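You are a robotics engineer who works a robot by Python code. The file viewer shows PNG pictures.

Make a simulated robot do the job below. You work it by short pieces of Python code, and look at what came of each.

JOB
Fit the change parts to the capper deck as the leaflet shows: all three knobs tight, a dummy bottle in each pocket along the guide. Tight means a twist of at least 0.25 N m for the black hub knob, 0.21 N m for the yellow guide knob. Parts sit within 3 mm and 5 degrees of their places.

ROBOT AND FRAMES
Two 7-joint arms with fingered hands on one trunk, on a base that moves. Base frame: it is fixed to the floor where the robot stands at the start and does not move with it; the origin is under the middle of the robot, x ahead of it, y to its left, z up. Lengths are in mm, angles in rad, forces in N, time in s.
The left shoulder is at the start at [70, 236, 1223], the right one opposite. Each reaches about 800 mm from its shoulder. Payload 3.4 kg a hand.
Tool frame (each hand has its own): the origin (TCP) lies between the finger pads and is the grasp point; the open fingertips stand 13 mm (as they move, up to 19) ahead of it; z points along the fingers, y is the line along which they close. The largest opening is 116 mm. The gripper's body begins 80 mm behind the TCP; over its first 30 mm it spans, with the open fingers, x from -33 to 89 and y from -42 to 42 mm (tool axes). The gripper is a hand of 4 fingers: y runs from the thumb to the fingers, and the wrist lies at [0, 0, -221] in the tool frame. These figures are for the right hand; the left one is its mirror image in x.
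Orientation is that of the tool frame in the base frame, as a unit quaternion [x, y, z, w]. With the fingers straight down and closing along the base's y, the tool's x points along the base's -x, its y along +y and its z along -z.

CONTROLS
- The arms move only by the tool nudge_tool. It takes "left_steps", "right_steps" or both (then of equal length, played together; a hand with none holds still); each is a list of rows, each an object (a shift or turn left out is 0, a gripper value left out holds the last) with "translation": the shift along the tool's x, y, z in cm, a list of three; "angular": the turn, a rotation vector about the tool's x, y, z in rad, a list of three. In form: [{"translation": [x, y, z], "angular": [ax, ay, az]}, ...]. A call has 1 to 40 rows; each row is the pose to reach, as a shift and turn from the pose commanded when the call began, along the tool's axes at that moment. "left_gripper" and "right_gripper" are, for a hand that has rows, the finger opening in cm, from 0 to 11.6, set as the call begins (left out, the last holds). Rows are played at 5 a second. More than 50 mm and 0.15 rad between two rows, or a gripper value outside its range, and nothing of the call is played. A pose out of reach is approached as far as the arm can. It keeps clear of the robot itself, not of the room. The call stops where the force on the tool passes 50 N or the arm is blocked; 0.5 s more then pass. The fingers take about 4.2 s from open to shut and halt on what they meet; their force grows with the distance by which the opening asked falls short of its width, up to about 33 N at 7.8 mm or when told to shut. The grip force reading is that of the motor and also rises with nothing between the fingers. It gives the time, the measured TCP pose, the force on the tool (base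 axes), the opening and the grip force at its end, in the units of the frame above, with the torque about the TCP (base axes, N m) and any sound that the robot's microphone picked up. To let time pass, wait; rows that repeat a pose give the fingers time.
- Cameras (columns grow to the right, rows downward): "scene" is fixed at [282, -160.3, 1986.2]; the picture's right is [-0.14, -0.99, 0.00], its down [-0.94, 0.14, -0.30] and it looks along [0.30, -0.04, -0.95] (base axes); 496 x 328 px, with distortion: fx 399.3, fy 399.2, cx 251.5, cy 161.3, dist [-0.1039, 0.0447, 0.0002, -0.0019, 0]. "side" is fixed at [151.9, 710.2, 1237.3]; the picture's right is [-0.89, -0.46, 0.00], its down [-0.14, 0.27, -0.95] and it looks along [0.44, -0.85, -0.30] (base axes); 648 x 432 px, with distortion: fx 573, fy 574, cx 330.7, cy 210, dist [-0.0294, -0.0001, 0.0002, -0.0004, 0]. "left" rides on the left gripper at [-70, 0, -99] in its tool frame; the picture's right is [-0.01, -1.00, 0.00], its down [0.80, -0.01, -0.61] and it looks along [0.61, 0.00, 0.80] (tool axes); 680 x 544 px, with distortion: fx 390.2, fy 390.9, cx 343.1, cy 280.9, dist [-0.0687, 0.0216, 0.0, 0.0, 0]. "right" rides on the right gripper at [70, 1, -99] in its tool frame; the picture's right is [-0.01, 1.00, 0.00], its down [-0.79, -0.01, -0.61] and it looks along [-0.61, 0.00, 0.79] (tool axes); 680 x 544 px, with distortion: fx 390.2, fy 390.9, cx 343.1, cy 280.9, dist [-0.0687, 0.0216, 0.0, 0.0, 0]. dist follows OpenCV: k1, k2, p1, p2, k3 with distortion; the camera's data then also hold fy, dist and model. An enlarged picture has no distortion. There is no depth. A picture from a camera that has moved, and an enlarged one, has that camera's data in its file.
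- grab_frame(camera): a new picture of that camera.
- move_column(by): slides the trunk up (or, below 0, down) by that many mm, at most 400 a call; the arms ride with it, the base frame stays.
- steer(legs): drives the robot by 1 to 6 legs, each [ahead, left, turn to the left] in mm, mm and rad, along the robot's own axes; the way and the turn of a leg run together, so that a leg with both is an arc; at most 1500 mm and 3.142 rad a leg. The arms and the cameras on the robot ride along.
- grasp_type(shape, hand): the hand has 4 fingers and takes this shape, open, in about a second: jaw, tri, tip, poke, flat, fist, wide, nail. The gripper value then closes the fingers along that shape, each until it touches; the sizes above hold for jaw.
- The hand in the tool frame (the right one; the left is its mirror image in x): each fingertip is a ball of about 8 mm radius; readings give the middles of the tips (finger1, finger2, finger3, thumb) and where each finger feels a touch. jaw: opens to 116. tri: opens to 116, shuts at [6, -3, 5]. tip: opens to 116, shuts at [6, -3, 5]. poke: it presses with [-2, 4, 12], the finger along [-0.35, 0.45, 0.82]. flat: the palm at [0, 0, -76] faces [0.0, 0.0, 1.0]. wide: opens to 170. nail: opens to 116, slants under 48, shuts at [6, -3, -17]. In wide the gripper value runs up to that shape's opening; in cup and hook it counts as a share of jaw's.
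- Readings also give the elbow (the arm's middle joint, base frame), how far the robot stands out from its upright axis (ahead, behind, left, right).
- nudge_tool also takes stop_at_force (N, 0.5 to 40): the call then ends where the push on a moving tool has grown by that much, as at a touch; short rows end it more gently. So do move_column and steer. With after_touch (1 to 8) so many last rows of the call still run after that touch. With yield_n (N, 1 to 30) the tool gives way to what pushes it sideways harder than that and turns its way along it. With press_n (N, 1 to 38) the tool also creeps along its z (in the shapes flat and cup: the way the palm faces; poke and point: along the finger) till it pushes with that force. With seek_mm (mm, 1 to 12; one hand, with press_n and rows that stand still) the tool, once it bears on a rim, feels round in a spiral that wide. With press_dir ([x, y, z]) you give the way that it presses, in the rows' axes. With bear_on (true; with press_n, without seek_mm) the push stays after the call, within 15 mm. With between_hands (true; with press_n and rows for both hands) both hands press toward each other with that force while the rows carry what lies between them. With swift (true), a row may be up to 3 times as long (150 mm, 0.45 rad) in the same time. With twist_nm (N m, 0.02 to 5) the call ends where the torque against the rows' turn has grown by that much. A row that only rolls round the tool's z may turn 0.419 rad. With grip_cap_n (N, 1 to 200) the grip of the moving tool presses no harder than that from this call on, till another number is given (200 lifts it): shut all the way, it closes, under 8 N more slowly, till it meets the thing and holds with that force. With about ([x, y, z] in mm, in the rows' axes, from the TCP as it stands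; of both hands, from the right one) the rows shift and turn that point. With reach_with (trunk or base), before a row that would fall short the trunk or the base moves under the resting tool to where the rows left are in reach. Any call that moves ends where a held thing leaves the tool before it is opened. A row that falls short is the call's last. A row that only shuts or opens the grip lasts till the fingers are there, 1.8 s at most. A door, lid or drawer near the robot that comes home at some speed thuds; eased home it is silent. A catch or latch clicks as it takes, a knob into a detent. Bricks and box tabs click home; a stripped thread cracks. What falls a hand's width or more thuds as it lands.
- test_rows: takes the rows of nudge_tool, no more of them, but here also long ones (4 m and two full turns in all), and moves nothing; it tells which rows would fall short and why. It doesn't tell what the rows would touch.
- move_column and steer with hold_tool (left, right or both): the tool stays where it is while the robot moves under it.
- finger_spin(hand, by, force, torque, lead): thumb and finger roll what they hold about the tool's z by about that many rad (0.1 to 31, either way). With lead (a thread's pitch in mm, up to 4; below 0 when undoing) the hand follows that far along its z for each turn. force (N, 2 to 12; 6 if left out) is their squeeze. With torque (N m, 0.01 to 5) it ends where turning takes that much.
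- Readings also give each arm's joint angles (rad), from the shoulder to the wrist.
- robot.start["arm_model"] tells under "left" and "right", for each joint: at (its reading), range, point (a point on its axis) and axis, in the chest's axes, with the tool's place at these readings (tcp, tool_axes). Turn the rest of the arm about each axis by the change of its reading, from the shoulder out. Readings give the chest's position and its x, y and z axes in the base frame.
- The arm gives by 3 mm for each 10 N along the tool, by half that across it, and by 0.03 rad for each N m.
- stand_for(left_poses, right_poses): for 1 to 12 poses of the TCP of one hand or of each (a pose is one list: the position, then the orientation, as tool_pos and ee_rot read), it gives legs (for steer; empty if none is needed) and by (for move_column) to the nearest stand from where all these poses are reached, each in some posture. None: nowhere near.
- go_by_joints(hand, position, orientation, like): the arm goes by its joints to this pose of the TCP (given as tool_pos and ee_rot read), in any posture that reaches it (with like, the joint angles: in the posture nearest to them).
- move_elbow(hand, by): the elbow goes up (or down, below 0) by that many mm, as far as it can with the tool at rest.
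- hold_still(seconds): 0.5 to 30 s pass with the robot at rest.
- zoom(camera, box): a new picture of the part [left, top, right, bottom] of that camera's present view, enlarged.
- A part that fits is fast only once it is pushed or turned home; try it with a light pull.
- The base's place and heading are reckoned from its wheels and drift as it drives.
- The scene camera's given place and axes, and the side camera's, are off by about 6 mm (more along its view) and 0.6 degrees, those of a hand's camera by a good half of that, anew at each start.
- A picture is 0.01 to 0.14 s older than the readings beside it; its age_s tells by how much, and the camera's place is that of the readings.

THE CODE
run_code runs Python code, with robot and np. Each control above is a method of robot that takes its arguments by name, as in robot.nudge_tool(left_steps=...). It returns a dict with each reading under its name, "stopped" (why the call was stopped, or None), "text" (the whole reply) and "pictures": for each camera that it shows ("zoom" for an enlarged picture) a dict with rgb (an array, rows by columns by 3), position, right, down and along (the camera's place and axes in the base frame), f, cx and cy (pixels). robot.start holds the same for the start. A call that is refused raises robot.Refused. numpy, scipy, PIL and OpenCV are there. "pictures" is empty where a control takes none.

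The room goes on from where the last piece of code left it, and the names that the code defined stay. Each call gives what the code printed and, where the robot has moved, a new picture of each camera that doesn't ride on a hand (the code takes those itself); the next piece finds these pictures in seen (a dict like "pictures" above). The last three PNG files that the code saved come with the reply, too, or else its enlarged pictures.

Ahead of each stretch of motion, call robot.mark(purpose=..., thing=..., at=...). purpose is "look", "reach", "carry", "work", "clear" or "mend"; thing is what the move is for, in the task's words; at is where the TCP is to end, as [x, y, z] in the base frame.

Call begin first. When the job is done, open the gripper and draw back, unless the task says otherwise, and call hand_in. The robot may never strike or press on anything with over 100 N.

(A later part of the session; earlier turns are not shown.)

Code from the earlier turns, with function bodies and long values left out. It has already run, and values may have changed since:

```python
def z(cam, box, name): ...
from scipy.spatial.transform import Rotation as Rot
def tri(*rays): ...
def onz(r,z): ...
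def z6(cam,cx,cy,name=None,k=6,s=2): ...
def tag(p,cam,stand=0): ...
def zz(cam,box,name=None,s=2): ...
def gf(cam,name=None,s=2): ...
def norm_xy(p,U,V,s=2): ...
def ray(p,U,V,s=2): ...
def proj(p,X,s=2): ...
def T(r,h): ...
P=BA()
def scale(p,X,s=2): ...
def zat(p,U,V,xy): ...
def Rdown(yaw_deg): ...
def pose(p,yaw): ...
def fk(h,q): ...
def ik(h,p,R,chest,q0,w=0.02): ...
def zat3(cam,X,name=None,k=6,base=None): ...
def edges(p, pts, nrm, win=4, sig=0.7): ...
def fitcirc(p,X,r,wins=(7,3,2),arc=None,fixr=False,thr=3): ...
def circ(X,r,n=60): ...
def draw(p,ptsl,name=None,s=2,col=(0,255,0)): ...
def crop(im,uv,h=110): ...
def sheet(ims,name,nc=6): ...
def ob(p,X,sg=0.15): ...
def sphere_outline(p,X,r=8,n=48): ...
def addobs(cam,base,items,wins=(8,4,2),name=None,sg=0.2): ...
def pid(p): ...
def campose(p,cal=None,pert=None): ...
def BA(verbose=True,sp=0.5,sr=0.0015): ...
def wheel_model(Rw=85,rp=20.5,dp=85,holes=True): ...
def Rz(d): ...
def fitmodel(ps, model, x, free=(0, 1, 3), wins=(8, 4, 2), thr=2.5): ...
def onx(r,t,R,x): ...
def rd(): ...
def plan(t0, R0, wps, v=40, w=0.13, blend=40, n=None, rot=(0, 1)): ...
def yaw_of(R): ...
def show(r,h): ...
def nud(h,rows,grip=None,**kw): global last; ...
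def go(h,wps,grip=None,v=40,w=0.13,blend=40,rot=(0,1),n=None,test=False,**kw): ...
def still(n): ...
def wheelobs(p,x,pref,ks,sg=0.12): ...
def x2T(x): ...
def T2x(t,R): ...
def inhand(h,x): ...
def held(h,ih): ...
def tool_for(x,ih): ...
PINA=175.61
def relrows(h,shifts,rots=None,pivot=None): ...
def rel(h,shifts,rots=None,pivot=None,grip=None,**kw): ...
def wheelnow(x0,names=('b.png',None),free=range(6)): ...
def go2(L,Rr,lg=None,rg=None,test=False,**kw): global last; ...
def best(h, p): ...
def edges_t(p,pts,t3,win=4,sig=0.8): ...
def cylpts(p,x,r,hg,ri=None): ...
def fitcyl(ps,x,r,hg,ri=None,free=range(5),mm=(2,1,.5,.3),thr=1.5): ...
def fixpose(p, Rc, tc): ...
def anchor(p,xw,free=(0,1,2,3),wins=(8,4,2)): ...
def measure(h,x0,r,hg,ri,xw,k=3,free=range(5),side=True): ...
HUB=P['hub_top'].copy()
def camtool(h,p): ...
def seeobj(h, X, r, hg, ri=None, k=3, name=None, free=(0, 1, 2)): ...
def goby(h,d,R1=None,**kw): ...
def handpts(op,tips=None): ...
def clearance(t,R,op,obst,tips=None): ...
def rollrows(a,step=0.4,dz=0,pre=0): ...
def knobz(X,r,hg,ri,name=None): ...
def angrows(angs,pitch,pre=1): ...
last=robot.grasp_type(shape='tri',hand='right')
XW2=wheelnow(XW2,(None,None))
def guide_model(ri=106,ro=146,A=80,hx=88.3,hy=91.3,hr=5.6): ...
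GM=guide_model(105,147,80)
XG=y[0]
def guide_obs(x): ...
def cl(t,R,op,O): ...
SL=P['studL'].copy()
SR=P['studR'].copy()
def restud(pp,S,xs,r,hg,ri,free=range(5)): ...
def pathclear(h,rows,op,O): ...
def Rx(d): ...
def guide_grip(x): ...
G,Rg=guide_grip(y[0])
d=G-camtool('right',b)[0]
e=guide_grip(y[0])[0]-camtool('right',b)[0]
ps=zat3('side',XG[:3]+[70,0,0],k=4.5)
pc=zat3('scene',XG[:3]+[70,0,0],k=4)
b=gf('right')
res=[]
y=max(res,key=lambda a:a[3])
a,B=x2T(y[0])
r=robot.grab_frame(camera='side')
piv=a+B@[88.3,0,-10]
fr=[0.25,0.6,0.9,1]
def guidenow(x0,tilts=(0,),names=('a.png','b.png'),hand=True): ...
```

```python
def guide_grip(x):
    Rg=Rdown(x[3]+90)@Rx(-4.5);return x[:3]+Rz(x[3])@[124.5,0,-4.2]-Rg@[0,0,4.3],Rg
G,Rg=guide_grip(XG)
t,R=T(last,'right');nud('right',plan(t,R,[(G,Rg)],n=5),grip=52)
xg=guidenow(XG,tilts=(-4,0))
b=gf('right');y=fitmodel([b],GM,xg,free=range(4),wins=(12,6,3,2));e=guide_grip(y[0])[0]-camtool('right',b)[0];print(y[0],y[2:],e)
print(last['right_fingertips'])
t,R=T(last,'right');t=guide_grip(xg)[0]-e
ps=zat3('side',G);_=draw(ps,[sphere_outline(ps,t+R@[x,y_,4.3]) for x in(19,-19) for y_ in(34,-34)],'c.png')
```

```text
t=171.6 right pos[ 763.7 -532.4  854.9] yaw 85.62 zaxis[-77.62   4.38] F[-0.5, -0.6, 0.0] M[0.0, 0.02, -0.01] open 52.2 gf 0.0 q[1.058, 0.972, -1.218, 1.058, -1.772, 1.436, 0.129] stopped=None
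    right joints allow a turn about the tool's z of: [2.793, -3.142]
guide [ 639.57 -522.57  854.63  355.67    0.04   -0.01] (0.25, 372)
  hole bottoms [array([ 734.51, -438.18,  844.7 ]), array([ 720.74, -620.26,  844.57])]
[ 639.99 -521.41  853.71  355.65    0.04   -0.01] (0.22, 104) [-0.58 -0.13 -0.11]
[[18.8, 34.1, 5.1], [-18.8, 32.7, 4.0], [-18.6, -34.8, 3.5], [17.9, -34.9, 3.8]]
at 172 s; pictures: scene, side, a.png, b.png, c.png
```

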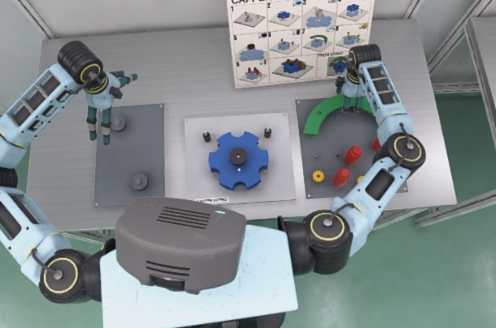

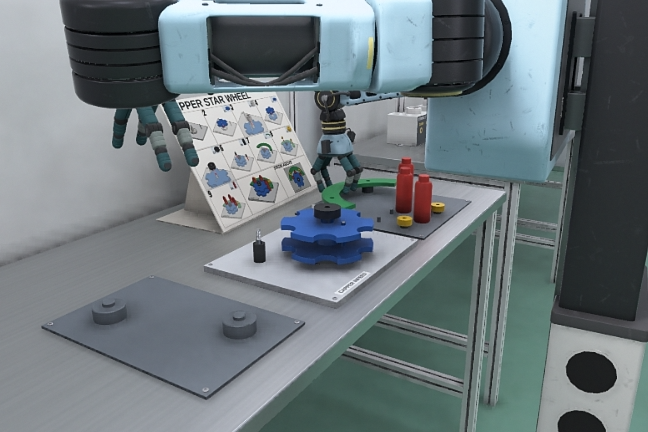

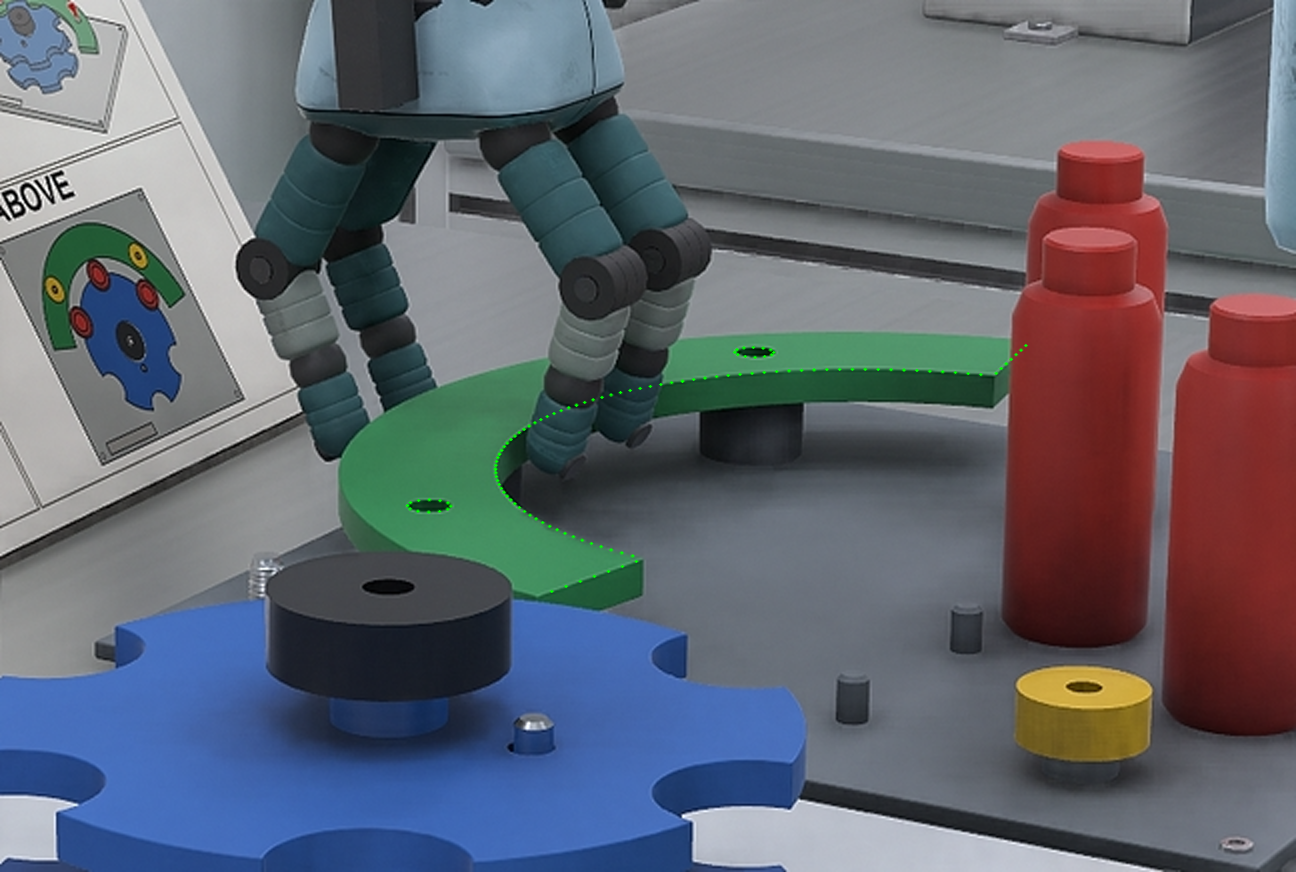

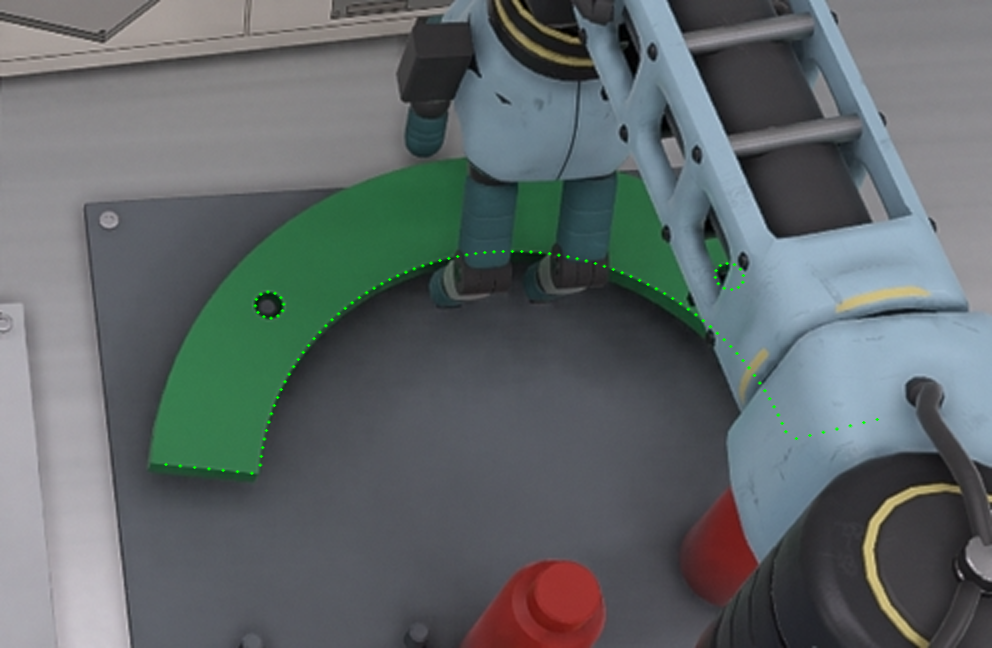

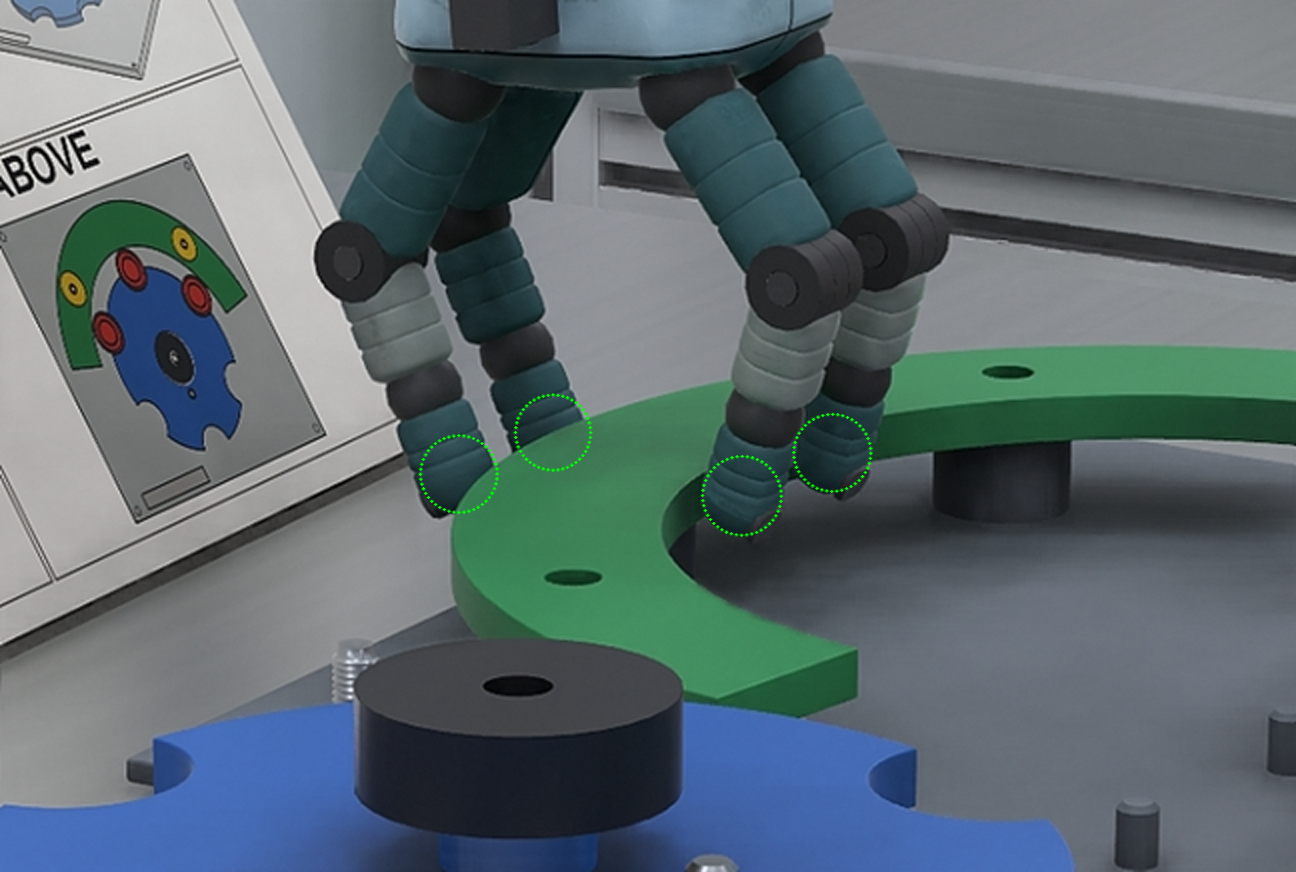

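```python
nud('right',still(1),grip=31,grip_cap_n=13);print(last['right_fingertips'])
xg=guidenow(xg,names=('a.png',None))
```

```text
t=172.6 right pos[ 763.9 -532.4  854.6] yaw 85.61 zaxis[-74.91   1.45] F[-0.8, 0.0, 0.6] M[0.02, -0.02, -0.03] open 38.2 gf 13.1 q[1.056, 0.972, -1.218, 1.059, -1.772, 1.435, 0.129] stopped=None
    left_mean force: [0.17, 0.13, 0.05]
    right_mean force: [0.24, -0.06, 0.16]
    right_touch: [[20.3, 21.2, 3.8], [-20.1, 22.3, 4.5], [-18.4, -20.3, 5.0], [18.3, -21.1, 4.8]]
    right joints allow a turn about the tool's z of: [2.793, -3.142]
[[19.1, 25.8, 5.5], [-18.5, 27.0, 4.0], [-19.0, -25.4, 3.5], [18.2, -26.1, 3.9]]
guide [ 640.54 -523.52  854.56  356.      0.03   -0.03] (0.25, 373)
  hole bottoms [array([ 734.99, -438.59,  844.65]), array([ 722.26, -620.75,  844.55])]
at 173 s; pictures: scene, side, a.png
```

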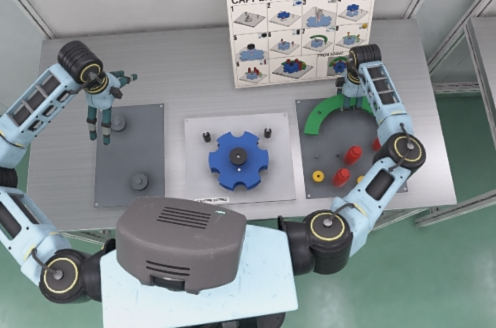

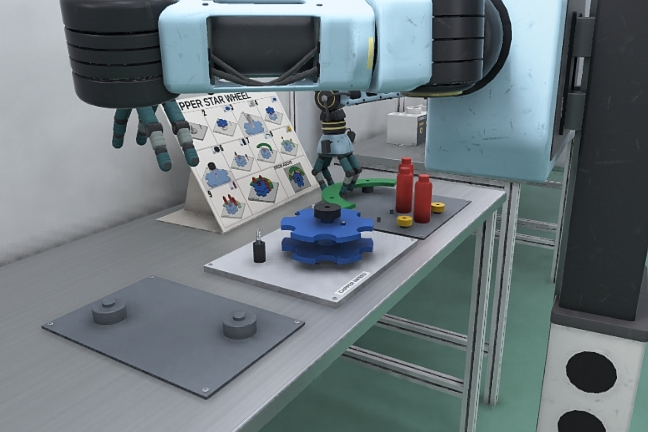

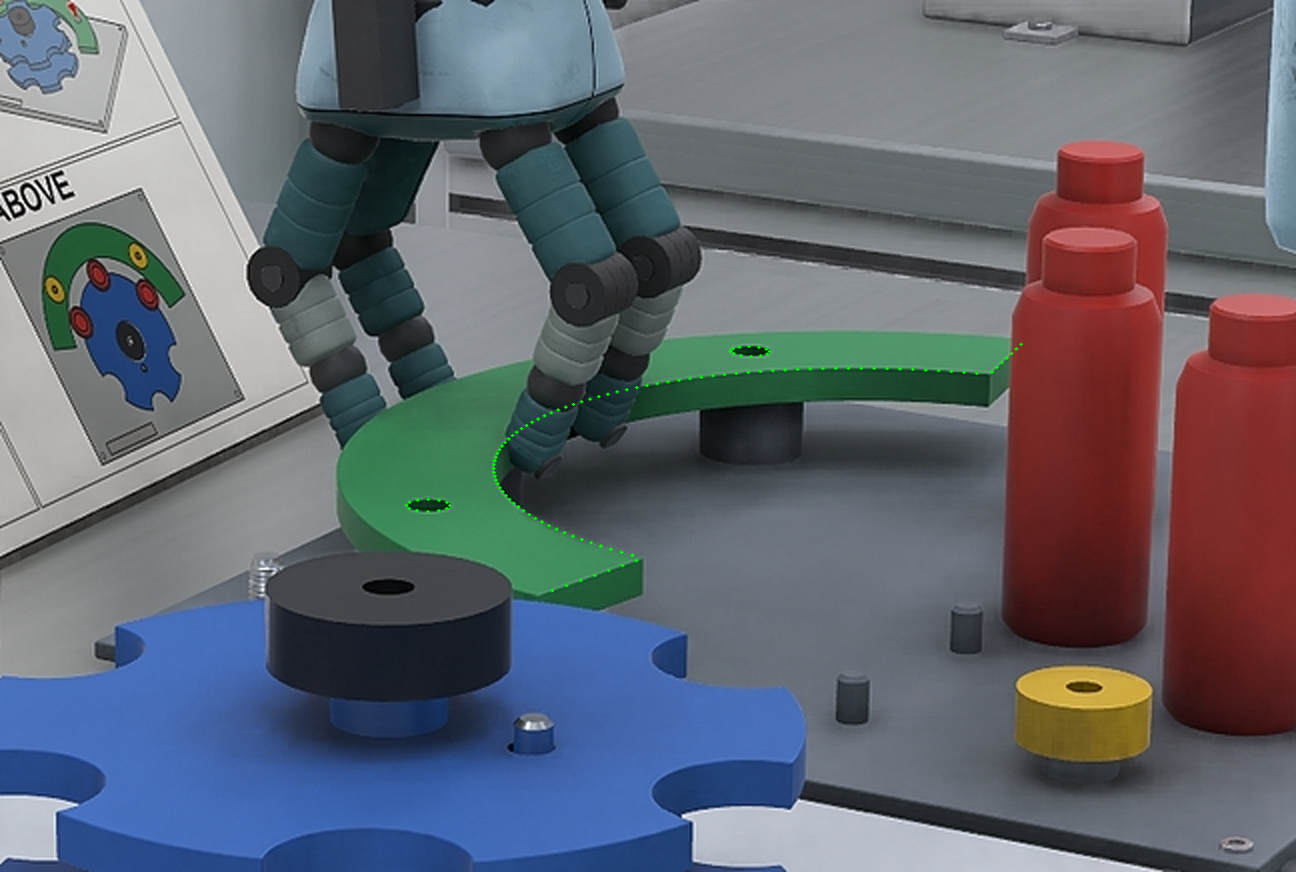

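```python
b=gf('right');y=fitmodel([b],GM,xg,free=range(4),wins=(12,6,3,2));tc,R=camtool('right',b);a,B=x2T(y[0]);IG=(R.T@(a-tc),R.T@B)
robot.mark(purpose='carry',thing='green guide',at=list(tool_for([HUB[0],HUB[1],882,PINA-180,0,0],IG)[0]))
rel('right',[[0,0,z] for z in(2,6,12,18,22)],grip_cap_n=15)
xg=guidenow(held('right',IG),names=('a.png',None))
```

```text
t=174.2 right pos[ 765.4 -532.8  875.7] yaw 85.61 zaxis[-74.91   1.45] F[-0.2, 1.0, -1.5] M[-0.01, -0.06, 0.01] open 38.2 gf 14.5 q[1.084, 1.004, -1.208, 1.108, -1.768, 1.48, 0.147] stopped=None
    right_touch: [[19.5, 21.2, 3.6], [-20.3, 22.4, 3.4], [-17.9, -20.7, 5.1], [18.4, -20.6, 4.0]]
    right joints allow a turn about the tool's z of: [2.793, -3.142]
guide [ 639.93 -523.84  875.97  355.97   -0.13   -0.15] (0.23, 345)
  hole bottoms [array([ 734.46, -439.  ,  866.02]), array([ 721.62, -621.15,  866.39])]
at 174 s; pictures: scene, side, a.png
```

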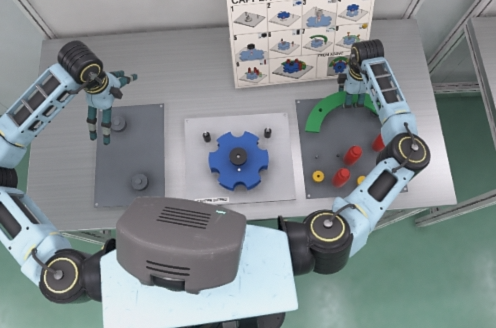

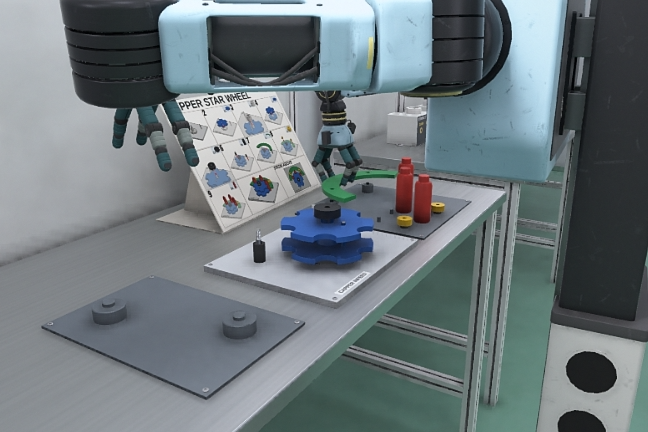

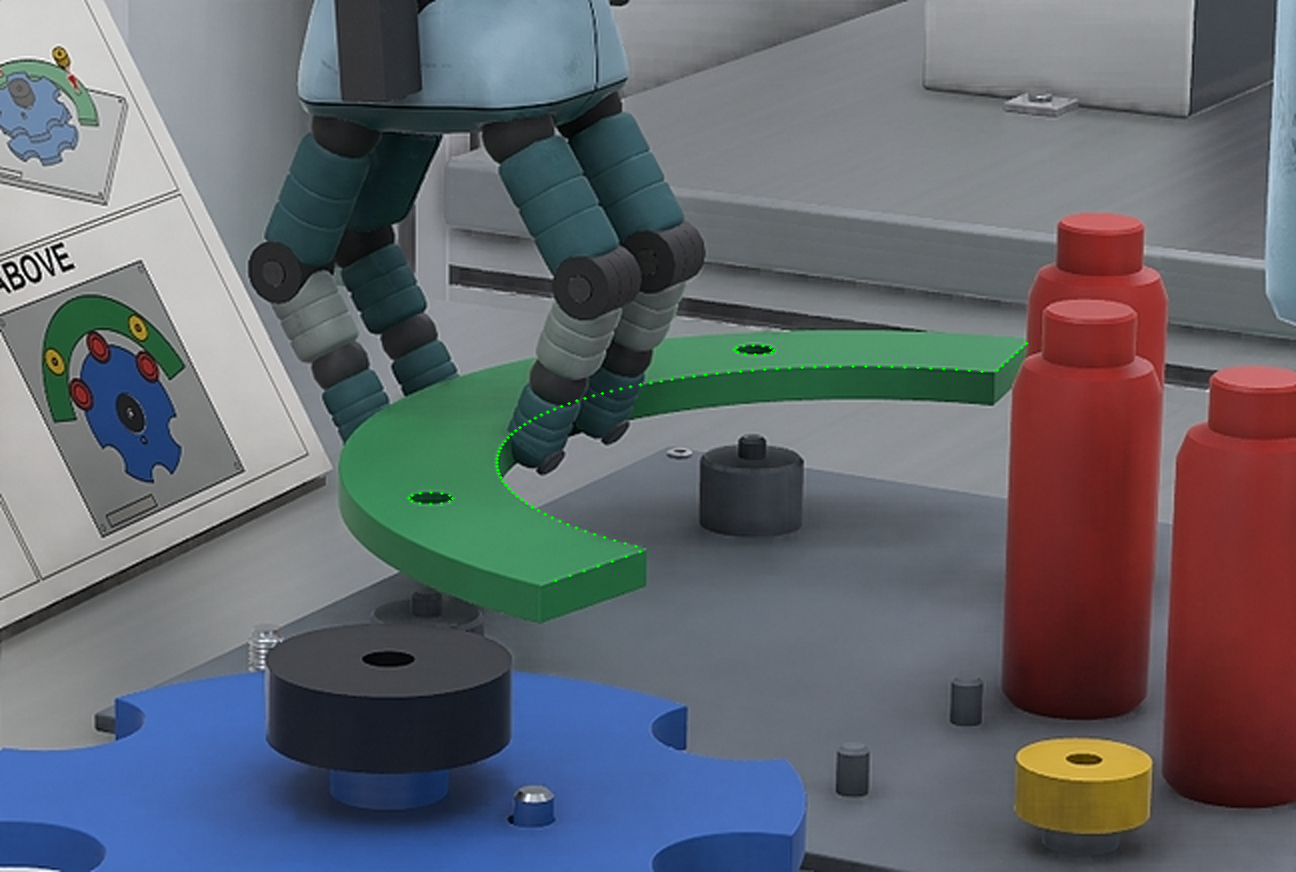

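```python
tg,Rg_=tool_for(xg,IG);t,R=T(last,'right');print(tg,t)
Gt,Rt=tool_for([HUB[0],HUB[1],908,PINA-180,0,0],IG)
last['right_tool_pos']=list((tg+t)/2);t,R=T(last,'right')
wp=[[t[0],t[1]+10,948],[t[0]-8,-260,948],Gt+[0,0,34],(Gt,Rt)]
go('right',wp,blend=[55,40,22],v=30,test=True)
go('right',wp,blend=[55,40,22],v=30)
xg=guidenow(held('right',IG),hand=False);print(SL,SR)
b=gf('right');A=anchor(b,XW2);b2=fixpose(b,*A);y=fitmodel([b2],GM,xg,free=range(6));print(y[0],y[2:]);_=draw(b2,[y[1]],'c.png',s=1)
```

```text
[ 764.41 -532.87  876.08] [ 765.4 -532.8  875.7]
17 every row is in reach
right fingertips at the last pose, as now bent (base frame): [[708.0, -201.0, 908.0], [710.0, -163.0, 908.0], [762.0, -167.0, 903.0], [759.0, -205.0, 903.0]]
t=178.7 right pos[ 735.  -182.6  909.3] yaw 85.62 zaxis[-80.43   4.49] F[0.1, -0.1, -1.4] M[0.0, -0.04, -0.01] open 38.0 gf 15.4 q[1.138, 0.515, -1.285, 1.553, -1.88, 1.663, 1.052] stopped=None
    right_touch: [[19.9, 21.0, 4.2], [-20.3, 21.3, 3.6], [-17.8, -20.8, 5.3], [18.5, -21.3, 4.1]]
    right joints allow a turn about the tool's z of: [2.094, -4.014]
guide [ 609.92 -174.43  910.    355.98   -0.18    0.25] (0.19, 362)
  hole bottoms [array([704.36, -89.57, 899.32]), array([ 691.57, -271.72,  899.94])]
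[706.63 -90.4  892.48] [ 692.73 -272.29  892.49]
  anchor [ 0.26  0.7  -0.57  0.05  0.    0.  ] (0.22, 58)
[ 610.44 -174.44  910.5   356.04   -0.12    0.42] (0.17, 108)
at 179 s; pictures: scene, side, a.png, b.png, c.png
```

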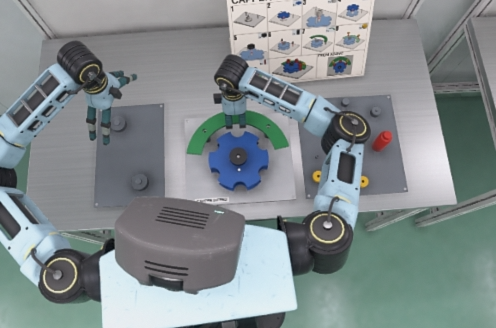

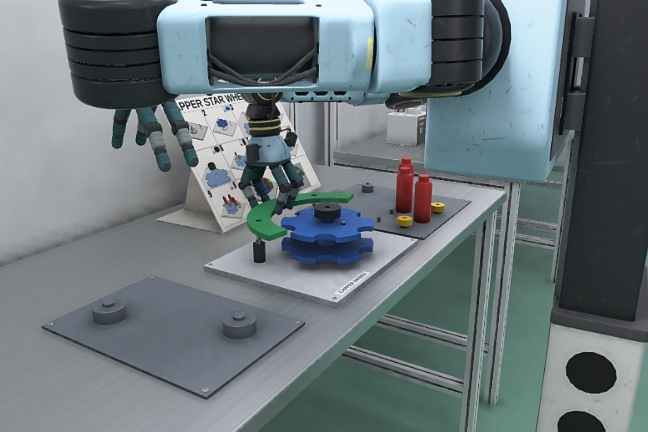

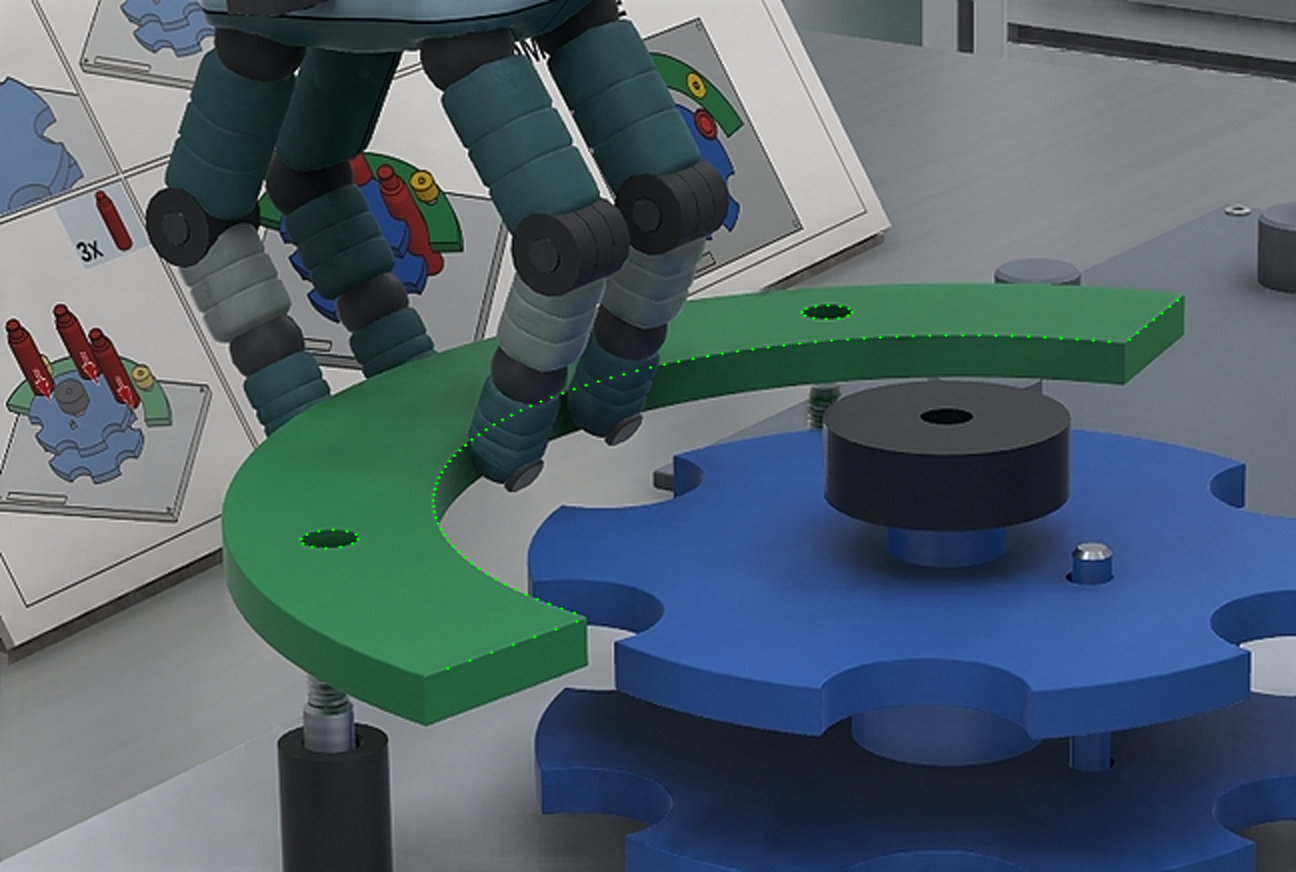

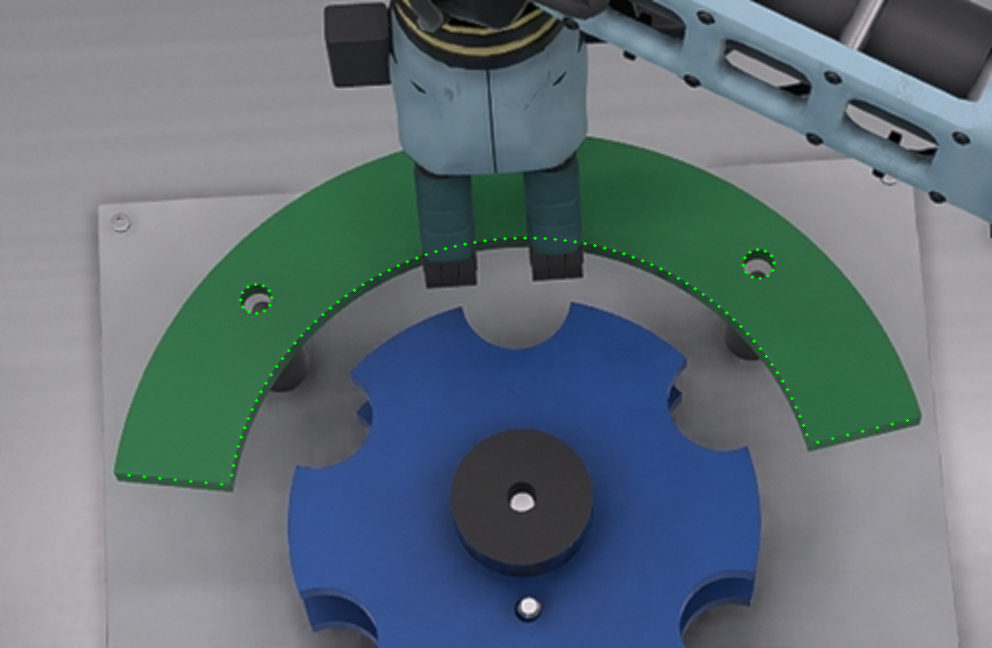

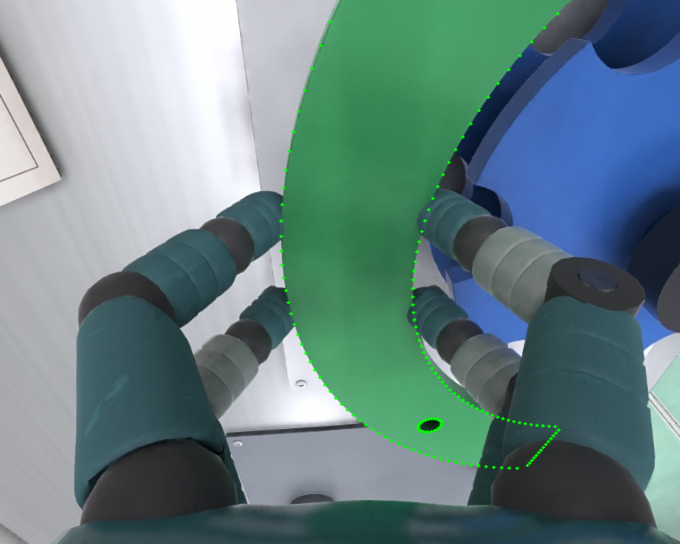

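```python
ps=zat3('side',x2T(held('right',IG))[0]+[70,0,0],k=4.5)
t,R=tool_for(xg,IG);a,B=x2T(xg);pts=[]
for uv in((508,445),(527,370),(571,247)):
    q=onx(ray(ps,*uv),t,R,-19);w=B.T@(t+R@q-a);pts.append(w);print(q,w)
pts=np.array(pts)
for top in(888,886,884,882,880): print(top,np.interp(895.8-top,pts[:,2],pts[:,0])-8.4-83.4)
piv=a+B@[88.3,0,-10]
zs=[1,3,5.5,8,11,14,17,20,22.5,24.5,26]
rel('right',[[1.55,-0.7,-z] for z in zs],[0.15,0,-0.38],pivot=piv,stop_at_force=4)
xg=guidenow(held('right',IG),hand=False);print(SL,SR)
```

```text
[-19.    27.43   4.06] [97.28 18.93 -2.3 ]
[-19.    34.31 -12.71] [91.69 19.05 14.94]
[-19.    48.61 -39.89] [79.47 19.27 43.12]
888 2.2003133001148285
886 1.5518848936819154
884 0.9034564872490165
882 0.2550280808161176
880 -0.48766702235592163
t=181.4 right pos[ 736.5 -185.7  883.6] yaw 84.97 zaxis[-78.92   6.29] F[-0.2, -0.1, -1.2] M[0.02, -0.08, -0.03] open 38.0 gf 15.0 q[1.105, 0.504, -1.307, 1.513, -1.911, 1.611, 1.037] stopped=None
    right_touch: [[19.6, 21.1, 3.8], [-20.0, 22.1, 4.0], [-17.1, -20.7, 4.7], [18.4, -21.2, 3.9]]
    right joints allow a turn about the tool's z of: [2.269, -4.014]
guide [ 611.99 -174.7   884.3   355.48   -0.21    0.23] (0.24, 261)
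  hole bottoms [array([707.16, -90.67, 873.61]), array([ 692.78, -272.7 ,  874.33])]
[706.63 -90.4  892.48] [ 692.73 -272.29  892.49]
at 181 s; pictures: scene, side, a.png, b.png
```

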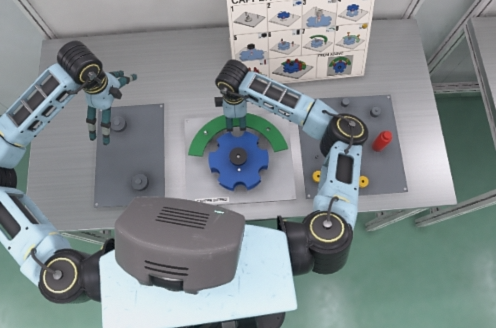

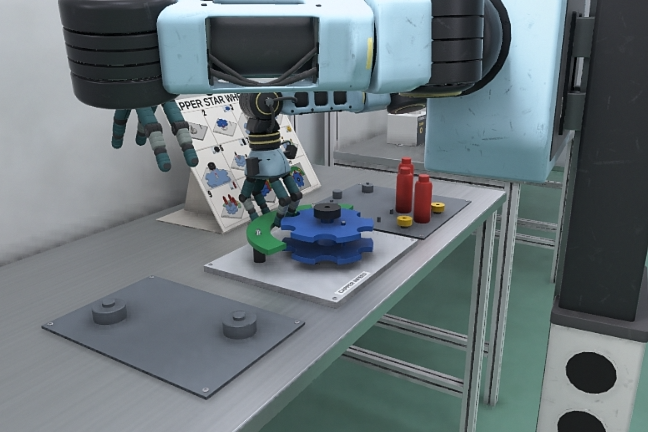

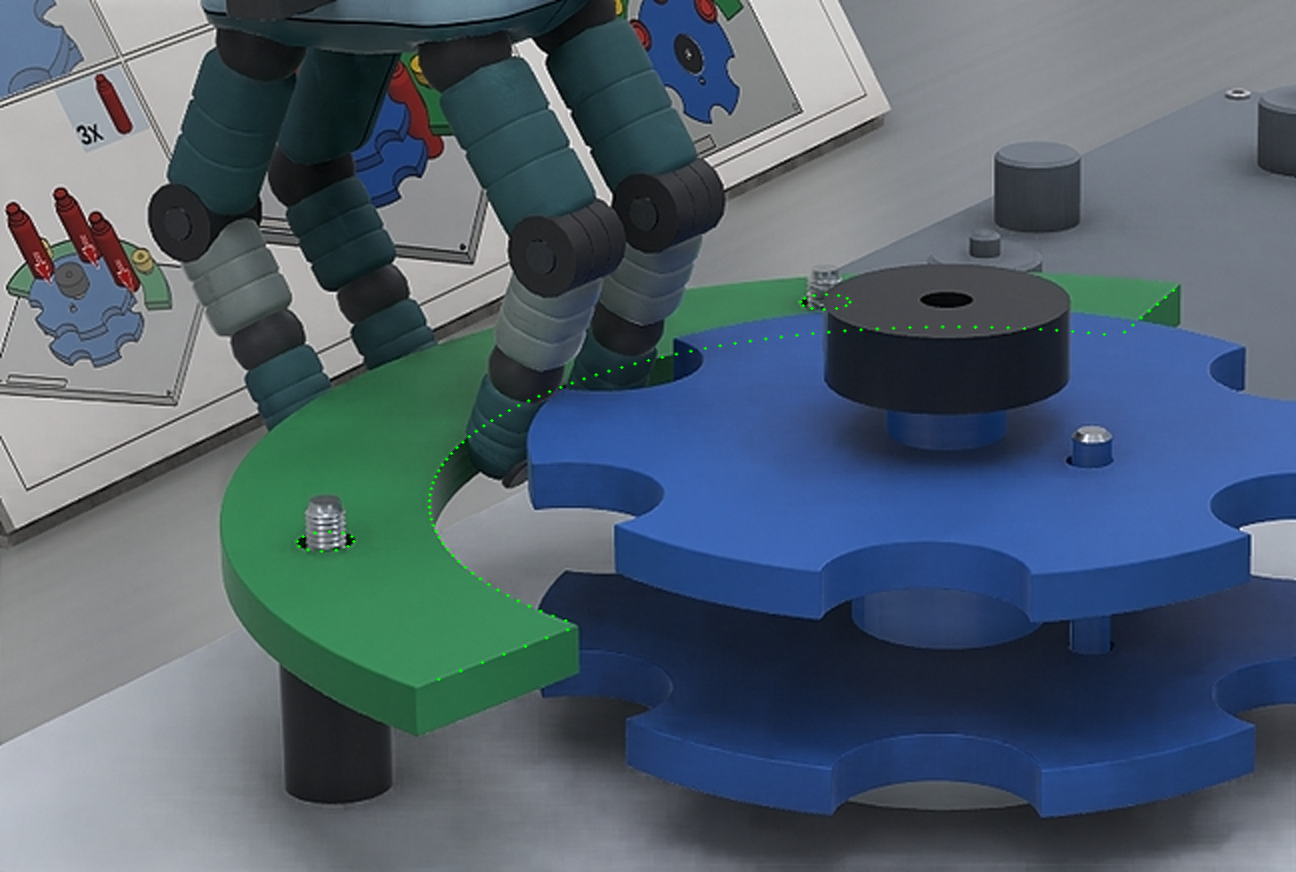

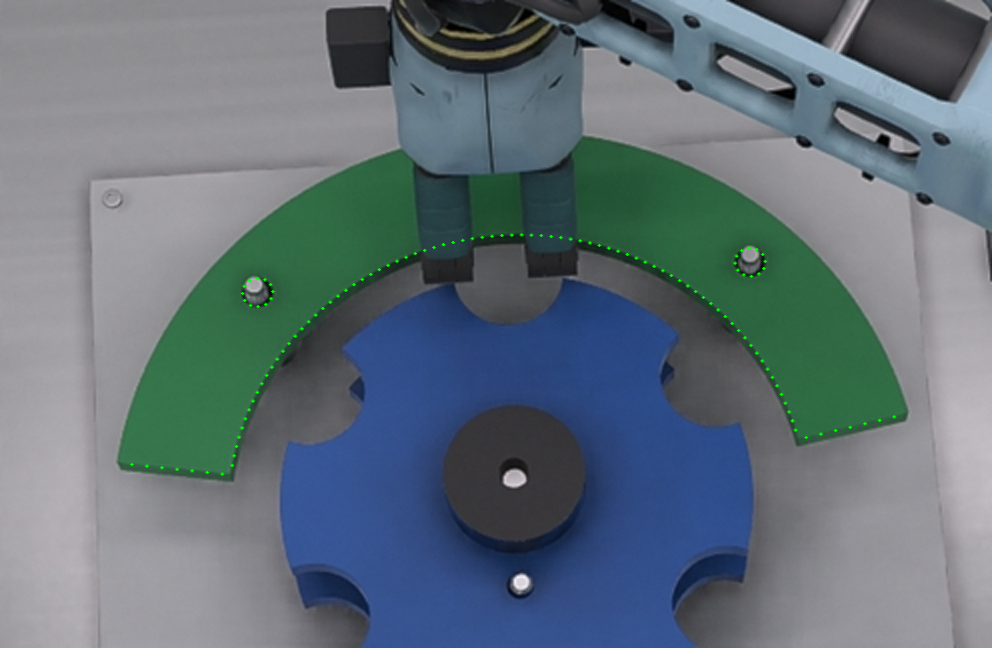

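```python
rel('right',[[-0.2,0.3,-1],[-0.2,0.3,-2],[-0.2,0.3,-3]],stop_at_force=4)
robot.mark(purpose='clear',thing='green guide',at=[737,-185,930])
nud('right',still(1),grip=44)
xg=guidenow(np.r_[HUB[:2],876,355.6,0,0],tilts=(0,3),hand=False)
```

```text
t=182.4 right pos[ 737.3 -185.   880.7] yaw 84.97 zaxis[-78.92   6.29] F[0.2, 1.2, -0.8] M[0.02, 0.02, 0.06] open 38.3 gf 15.3 q[1.101, 0.501, -1.311, 1.504, -1.913, 1.606, 1.033] stopped=None
    right_touch: [[19.9, 20.2, 4.0], [-20.8, 21.6, 3.7], [-17.6, -20.9, 5.8], [17.6, -20.4, 3.5]]
    right joints allow a turn about the tool's z of: [2.269, -4.014]
t=183.5 right pos[ 737.7 -185.   880.6] yaw 85.04 zaxis[-83.39   2.19] F[2.8, 0.0, 0.2] M[-0.02, 0.12, -0.07] open 42.3 gf 0.1 q[1.103, 0.499, -1.309, 1.501, -1.911, 1.609, 1.033] stopped=None
    left_mean force: [-0.13, 0.01, -0.11]
    right_mean force: [1.83, 0.27, -0.42]
    right_touch: [-, [-16.1, 44.7, -11.5], -, -]
    right joints allow a turn about the tool's z of: [2.269, -4.014]
guide [ 612.81 -174.41  883.83  355.67    0.21    1.97] (0.27, 286)
  hole bottoms [array([707.36, -89.99, 870.89]), array([ 693.57, -272.07,  870.68])]
at 184 s; pictures: scene, side, a.png, b.png
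```

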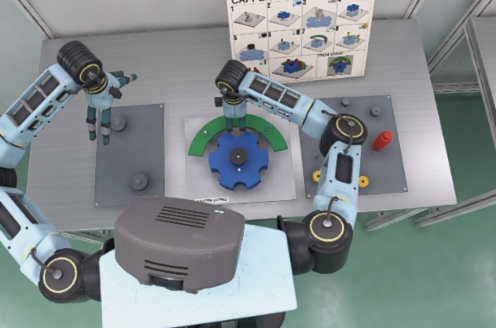

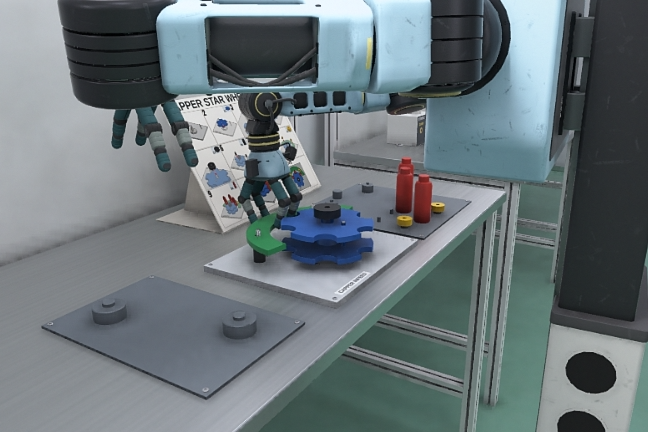

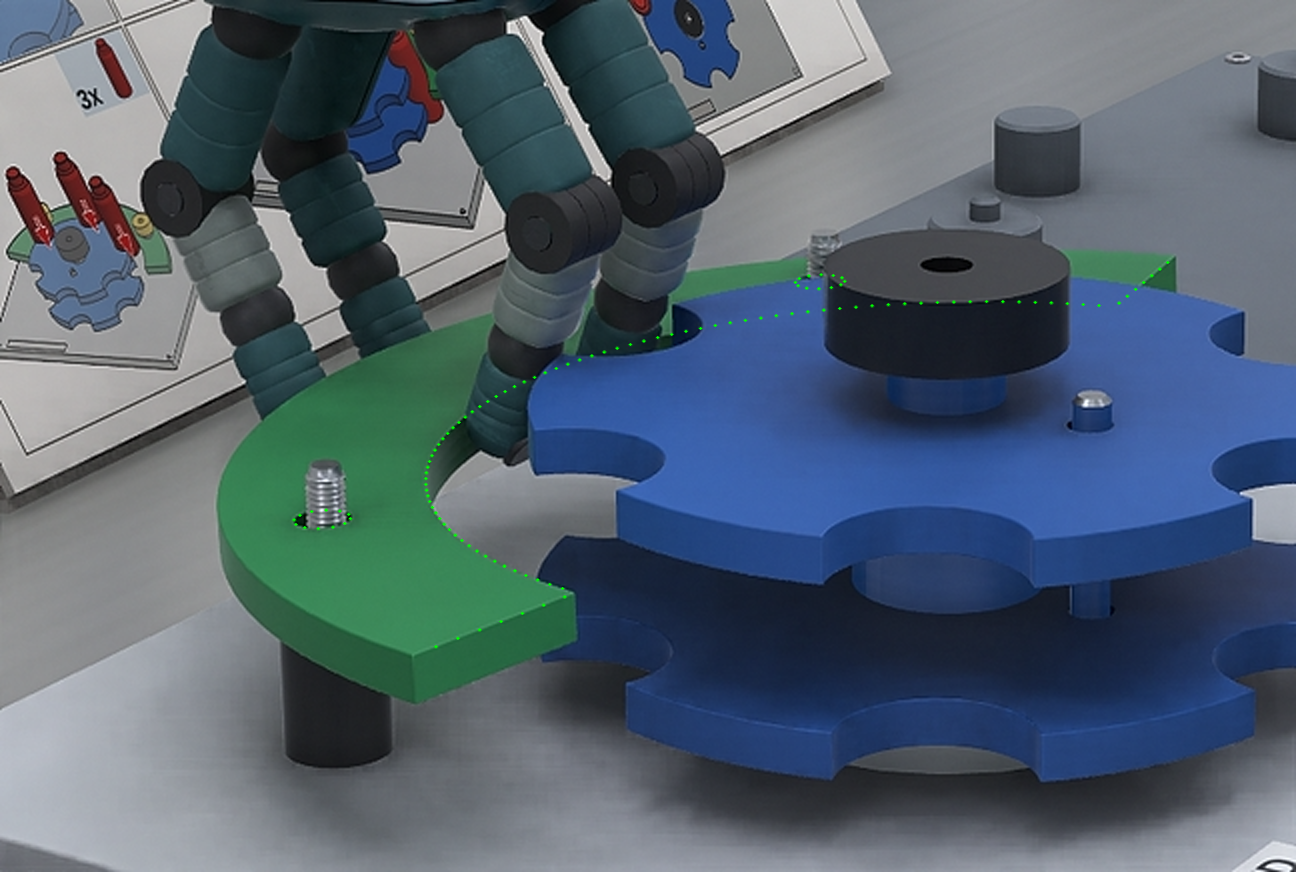

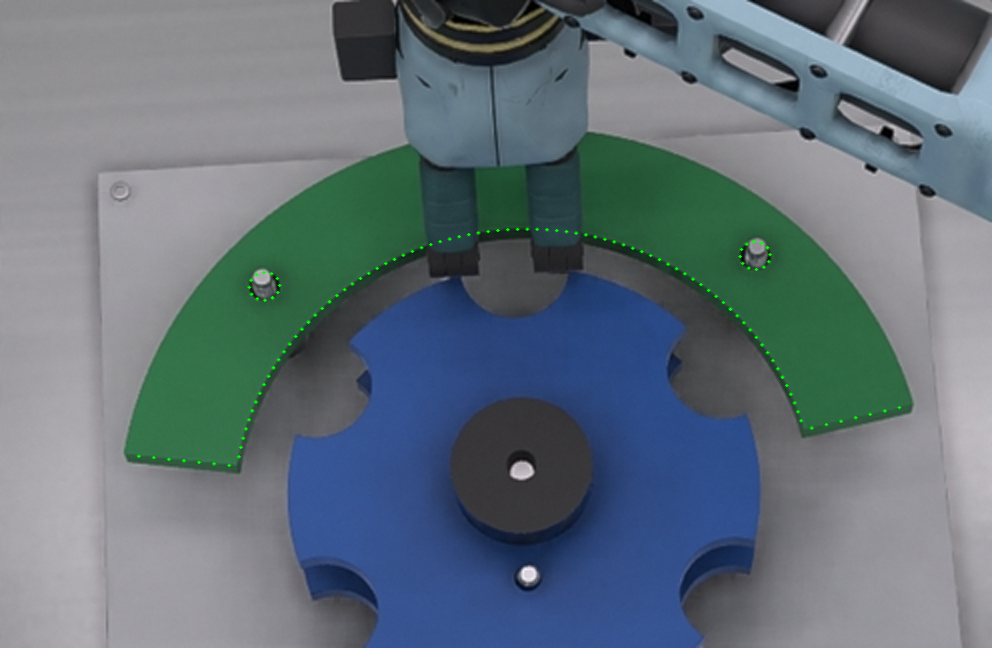

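```python
rel('right',[[0,0,1.5],[-0.3,0,4],[-0.8,0,7],[-1,0,12],[-1,0,20],[-1,0,26]],grip=48)
xg=guidenow(np.r_[HUB[:2],876,355.6,0,0],tilts=(0,3),hand=False)
```

```text
t=185.4 right pos[ 736.  -184.5  905.8] yaw 85.13 zaxis[-77.59   4.71] F[0.6, -0.5, 0.1] M[0.02, 0.01, 0.0] open 47.7 gf 0.2 q[1.136, 0.513, -1.286, 1.545, -1.881, 1.656, 1.054] stopped=None
    right joints allow a turn about the tool's z of: [2.094, -4.014]
guide [ 612.28 -174.27  875.98  355.76    0.05    0.08] (0.24, 278)
  hole bottoms [array([707.07, -89.74, 865.92]), array([ 693.58, -271.84,  865.78])]
at 185 s; pictures: scene, side, a.png, b.png
```

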